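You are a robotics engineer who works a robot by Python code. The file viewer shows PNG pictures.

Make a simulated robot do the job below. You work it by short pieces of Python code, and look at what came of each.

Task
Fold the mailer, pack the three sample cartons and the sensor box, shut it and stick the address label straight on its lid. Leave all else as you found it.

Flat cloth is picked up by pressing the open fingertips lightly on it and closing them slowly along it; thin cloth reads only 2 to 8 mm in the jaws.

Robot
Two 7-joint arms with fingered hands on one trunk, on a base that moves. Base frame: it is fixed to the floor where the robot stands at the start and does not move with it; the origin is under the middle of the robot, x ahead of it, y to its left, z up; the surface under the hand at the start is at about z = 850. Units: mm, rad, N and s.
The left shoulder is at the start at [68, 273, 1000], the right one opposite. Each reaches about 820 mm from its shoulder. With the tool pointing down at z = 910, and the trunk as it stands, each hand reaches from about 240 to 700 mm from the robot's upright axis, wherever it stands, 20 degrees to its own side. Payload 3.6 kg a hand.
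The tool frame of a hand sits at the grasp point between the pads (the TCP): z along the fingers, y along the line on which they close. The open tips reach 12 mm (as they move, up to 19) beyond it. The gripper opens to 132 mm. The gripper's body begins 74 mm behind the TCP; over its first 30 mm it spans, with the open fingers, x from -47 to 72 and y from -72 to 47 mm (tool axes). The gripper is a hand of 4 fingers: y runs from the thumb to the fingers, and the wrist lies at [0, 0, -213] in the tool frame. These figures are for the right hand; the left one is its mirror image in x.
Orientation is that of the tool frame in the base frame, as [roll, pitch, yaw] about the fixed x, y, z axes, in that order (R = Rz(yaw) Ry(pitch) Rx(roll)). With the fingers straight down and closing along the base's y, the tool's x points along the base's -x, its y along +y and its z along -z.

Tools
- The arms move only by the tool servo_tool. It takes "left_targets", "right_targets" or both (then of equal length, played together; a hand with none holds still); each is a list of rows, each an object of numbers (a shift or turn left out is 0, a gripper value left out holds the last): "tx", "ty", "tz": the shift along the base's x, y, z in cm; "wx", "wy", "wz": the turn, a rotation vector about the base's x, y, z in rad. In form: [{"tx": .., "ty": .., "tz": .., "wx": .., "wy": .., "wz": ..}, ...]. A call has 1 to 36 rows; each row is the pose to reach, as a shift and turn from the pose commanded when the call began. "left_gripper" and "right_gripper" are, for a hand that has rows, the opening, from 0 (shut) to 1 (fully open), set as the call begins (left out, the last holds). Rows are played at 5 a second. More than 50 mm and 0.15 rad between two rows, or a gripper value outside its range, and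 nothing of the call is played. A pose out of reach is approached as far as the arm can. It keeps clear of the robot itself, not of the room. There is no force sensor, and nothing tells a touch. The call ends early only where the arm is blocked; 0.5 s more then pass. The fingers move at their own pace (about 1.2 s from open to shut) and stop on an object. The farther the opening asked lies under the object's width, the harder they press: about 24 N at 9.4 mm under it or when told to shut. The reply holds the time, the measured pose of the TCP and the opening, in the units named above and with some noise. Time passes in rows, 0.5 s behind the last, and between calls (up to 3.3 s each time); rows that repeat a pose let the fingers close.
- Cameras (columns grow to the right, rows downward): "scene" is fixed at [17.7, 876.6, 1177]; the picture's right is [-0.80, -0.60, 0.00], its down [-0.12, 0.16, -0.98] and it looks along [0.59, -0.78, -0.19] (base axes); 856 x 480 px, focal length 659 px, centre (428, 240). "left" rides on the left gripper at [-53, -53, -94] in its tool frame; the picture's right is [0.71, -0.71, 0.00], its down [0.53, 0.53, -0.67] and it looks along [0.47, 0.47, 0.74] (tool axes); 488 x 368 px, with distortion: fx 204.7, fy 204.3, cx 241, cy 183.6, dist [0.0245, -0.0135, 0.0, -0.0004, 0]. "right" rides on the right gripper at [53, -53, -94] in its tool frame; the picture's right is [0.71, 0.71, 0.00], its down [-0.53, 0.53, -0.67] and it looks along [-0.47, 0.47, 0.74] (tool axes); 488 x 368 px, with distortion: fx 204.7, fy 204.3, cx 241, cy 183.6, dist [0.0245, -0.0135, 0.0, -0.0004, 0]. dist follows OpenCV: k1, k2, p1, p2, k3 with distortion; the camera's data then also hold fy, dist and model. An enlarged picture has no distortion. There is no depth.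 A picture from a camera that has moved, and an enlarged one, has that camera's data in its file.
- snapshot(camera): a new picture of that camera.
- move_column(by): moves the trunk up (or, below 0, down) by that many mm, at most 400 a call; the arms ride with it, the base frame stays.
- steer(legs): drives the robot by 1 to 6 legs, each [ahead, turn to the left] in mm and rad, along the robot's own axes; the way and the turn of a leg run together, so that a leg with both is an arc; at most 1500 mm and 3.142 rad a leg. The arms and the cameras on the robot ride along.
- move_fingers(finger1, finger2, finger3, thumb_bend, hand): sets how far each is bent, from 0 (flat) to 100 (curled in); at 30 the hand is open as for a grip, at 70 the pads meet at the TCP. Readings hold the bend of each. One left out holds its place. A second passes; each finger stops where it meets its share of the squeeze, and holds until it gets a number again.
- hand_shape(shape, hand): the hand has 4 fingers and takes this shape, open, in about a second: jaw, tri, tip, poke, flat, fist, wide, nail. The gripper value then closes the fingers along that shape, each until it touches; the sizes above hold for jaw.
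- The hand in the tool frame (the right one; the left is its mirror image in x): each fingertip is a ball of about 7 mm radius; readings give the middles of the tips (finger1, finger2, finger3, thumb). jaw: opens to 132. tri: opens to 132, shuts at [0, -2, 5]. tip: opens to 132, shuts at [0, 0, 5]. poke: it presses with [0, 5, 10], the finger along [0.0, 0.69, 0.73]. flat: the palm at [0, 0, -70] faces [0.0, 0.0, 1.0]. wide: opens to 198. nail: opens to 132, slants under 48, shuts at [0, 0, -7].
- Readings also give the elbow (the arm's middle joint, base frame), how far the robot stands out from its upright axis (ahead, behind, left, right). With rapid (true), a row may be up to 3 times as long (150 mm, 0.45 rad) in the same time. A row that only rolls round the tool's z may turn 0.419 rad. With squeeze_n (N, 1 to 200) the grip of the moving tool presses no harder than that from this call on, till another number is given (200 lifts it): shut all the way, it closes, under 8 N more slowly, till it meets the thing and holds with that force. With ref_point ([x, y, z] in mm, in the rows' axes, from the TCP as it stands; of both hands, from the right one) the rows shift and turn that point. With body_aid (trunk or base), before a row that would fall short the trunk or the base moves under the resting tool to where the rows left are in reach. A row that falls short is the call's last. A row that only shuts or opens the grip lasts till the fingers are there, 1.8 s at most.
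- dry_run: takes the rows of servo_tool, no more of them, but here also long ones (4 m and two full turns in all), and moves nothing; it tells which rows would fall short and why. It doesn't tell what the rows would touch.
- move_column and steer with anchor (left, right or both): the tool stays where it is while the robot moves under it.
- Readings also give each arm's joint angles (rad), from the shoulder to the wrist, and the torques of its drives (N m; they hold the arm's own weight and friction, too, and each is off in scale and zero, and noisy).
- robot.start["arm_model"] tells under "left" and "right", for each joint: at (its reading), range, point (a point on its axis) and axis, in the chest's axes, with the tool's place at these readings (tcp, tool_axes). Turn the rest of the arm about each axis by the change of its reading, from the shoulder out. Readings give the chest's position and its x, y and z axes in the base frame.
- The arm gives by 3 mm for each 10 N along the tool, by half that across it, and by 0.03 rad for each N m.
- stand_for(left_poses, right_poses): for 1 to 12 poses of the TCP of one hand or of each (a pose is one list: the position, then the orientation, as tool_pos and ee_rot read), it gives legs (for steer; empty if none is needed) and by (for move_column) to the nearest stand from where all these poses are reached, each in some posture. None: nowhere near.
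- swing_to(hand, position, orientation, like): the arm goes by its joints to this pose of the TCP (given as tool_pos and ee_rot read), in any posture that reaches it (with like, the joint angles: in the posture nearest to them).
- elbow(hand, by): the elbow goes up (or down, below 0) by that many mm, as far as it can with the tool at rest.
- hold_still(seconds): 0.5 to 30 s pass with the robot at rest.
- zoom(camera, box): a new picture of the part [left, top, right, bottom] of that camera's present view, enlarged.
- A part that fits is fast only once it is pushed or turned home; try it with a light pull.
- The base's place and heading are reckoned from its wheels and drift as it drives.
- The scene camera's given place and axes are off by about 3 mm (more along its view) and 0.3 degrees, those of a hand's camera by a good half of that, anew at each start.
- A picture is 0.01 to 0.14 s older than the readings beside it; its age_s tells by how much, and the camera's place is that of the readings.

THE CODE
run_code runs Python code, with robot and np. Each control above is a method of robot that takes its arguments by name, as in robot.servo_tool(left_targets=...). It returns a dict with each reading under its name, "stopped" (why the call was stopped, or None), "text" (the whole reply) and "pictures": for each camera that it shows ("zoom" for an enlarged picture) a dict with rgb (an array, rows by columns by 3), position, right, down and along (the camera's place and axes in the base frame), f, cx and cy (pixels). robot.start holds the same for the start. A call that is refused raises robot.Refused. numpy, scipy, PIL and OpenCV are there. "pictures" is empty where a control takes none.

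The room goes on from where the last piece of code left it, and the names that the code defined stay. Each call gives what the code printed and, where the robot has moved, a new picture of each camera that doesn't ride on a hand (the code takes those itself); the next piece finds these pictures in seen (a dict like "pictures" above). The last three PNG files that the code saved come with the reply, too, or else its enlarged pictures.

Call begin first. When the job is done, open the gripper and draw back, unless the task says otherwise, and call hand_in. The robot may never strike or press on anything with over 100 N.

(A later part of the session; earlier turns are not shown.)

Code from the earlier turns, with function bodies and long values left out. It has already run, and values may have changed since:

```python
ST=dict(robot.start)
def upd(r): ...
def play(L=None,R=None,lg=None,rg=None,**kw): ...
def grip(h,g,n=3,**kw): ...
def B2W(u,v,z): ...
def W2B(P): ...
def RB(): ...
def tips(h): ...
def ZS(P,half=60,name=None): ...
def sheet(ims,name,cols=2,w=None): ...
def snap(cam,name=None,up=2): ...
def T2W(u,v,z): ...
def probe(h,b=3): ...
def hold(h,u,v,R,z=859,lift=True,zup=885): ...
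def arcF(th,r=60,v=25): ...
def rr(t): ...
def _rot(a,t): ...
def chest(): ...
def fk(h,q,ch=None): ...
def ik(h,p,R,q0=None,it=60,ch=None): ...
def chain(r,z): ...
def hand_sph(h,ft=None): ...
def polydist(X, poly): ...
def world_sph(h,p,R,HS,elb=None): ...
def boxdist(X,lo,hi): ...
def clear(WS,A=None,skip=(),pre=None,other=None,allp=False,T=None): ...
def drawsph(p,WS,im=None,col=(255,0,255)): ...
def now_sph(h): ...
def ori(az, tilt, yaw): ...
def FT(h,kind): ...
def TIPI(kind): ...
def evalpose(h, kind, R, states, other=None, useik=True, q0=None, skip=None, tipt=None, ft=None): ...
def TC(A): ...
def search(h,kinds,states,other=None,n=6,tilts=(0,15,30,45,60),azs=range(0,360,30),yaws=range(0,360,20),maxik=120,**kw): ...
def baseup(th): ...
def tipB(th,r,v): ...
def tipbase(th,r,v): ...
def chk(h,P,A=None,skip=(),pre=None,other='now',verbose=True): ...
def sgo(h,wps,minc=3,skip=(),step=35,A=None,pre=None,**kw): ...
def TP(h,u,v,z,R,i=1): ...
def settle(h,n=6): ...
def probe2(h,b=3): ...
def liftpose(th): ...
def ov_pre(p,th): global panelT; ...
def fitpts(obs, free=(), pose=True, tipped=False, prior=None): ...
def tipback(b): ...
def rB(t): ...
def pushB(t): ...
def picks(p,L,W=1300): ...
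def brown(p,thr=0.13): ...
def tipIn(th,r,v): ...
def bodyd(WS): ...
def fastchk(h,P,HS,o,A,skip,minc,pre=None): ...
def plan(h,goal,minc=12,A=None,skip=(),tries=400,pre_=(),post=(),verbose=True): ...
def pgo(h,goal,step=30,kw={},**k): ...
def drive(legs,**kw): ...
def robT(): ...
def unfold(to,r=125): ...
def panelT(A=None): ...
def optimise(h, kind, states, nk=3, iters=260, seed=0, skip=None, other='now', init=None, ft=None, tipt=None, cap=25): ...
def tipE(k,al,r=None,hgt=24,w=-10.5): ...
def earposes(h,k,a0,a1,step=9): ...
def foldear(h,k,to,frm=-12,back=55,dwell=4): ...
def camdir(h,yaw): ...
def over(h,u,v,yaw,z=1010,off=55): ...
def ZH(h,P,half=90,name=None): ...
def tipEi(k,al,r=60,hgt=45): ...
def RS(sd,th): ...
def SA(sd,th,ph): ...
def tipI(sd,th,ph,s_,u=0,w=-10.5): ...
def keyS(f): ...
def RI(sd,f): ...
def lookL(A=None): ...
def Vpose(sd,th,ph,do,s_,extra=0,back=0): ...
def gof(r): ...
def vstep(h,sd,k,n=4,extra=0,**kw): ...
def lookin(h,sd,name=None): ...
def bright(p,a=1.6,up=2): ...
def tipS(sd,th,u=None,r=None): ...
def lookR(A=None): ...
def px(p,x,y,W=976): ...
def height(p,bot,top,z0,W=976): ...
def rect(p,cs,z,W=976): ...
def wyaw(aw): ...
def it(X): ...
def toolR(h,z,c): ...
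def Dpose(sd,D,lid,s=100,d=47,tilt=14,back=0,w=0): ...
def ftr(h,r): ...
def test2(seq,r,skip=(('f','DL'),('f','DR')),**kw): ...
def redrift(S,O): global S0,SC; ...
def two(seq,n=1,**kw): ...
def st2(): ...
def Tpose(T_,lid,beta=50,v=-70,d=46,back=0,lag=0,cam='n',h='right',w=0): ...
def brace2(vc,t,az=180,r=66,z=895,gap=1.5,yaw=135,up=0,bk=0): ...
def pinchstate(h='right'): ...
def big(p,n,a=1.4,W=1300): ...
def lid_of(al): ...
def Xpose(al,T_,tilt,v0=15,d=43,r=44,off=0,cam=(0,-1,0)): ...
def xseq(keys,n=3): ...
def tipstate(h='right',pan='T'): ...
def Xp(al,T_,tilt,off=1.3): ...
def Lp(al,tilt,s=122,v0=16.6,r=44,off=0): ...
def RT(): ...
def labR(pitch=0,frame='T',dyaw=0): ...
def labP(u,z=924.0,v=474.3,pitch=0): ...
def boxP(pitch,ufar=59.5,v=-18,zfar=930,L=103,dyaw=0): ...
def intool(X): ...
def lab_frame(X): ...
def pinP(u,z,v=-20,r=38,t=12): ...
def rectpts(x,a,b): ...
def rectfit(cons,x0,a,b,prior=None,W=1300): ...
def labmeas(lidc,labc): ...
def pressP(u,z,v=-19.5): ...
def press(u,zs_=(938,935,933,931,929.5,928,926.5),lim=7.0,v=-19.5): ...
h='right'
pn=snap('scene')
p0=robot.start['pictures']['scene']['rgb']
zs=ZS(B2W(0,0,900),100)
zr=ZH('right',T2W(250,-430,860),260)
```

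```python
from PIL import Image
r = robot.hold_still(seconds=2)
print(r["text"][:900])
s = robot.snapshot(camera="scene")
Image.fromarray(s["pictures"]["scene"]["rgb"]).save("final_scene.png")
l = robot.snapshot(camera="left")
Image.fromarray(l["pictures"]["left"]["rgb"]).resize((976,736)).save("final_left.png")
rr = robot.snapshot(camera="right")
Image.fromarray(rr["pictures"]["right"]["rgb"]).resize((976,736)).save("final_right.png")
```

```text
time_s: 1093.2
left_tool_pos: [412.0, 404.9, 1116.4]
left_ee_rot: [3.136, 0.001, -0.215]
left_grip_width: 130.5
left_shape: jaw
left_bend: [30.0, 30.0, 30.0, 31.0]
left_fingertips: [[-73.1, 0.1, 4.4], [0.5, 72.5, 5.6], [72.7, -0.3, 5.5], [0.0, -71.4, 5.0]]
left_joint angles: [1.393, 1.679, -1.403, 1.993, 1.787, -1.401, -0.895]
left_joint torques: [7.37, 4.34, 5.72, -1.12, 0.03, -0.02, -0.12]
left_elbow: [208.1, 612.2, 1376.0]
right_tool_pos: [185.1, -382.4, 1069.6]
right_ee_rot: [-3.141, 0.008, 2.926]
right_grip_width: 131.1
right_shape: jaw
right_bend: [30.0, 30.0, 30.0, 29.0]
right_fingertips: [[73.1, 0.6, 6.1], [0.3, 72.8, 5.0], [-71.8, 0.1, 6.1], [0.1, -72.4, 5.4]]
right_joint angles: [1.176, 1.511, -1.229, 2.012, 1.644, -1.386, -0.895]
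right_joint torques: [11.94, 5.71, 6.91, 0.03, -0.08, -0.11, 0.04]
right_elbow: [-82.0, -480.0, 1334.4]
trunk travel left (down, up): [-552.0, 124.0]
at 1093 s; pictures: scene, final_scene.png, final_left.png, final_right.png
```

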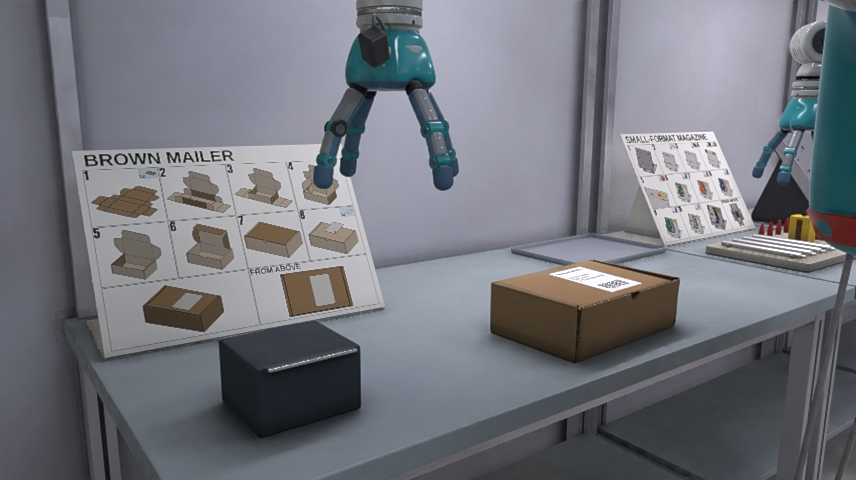

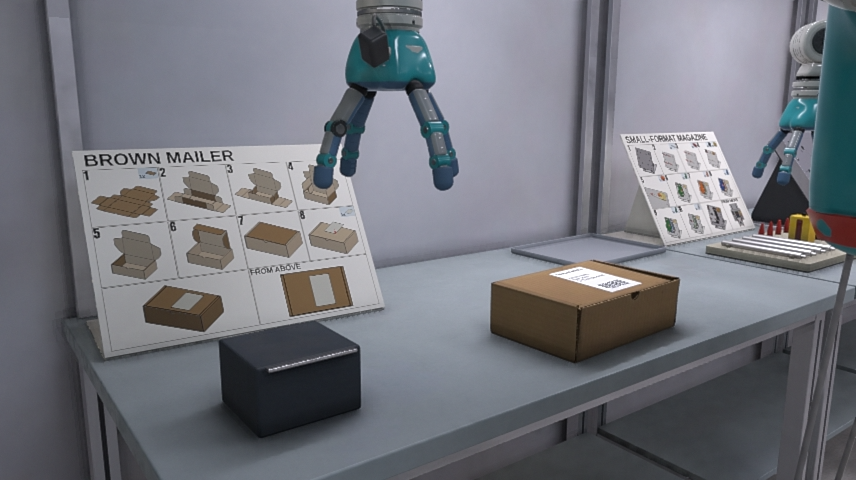

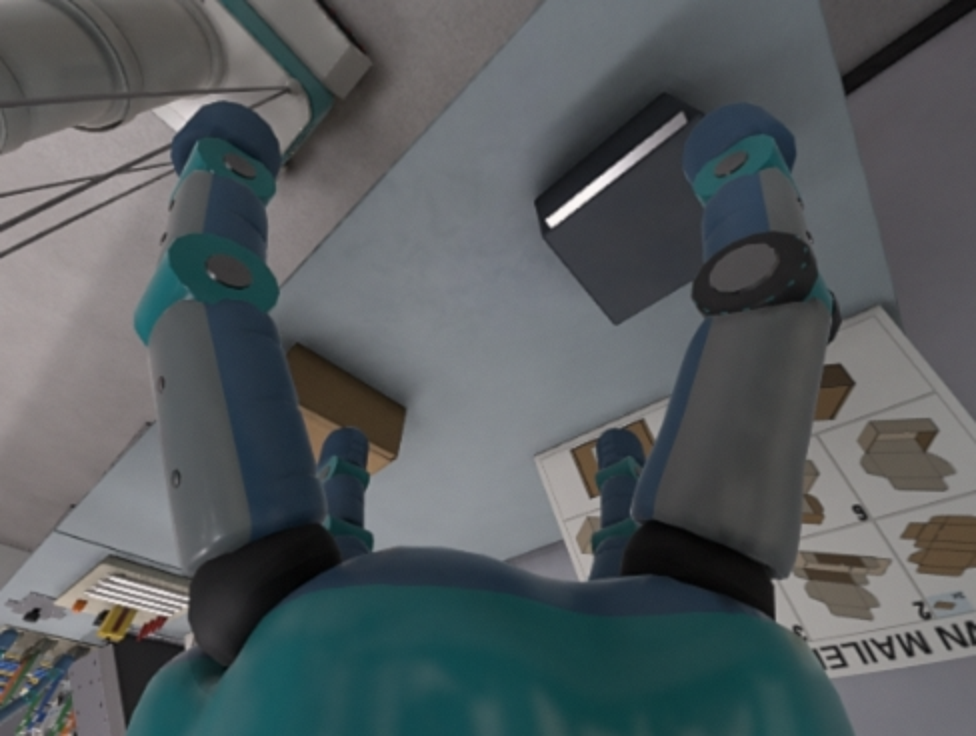

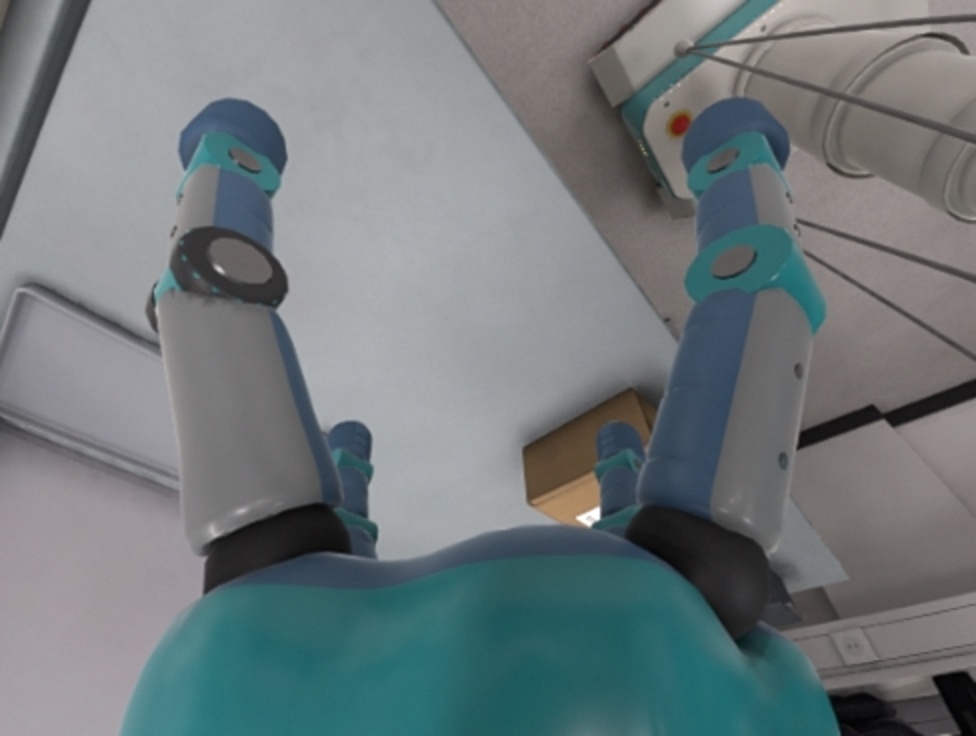

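Request:
hand_in()

```text
Handed in.
```

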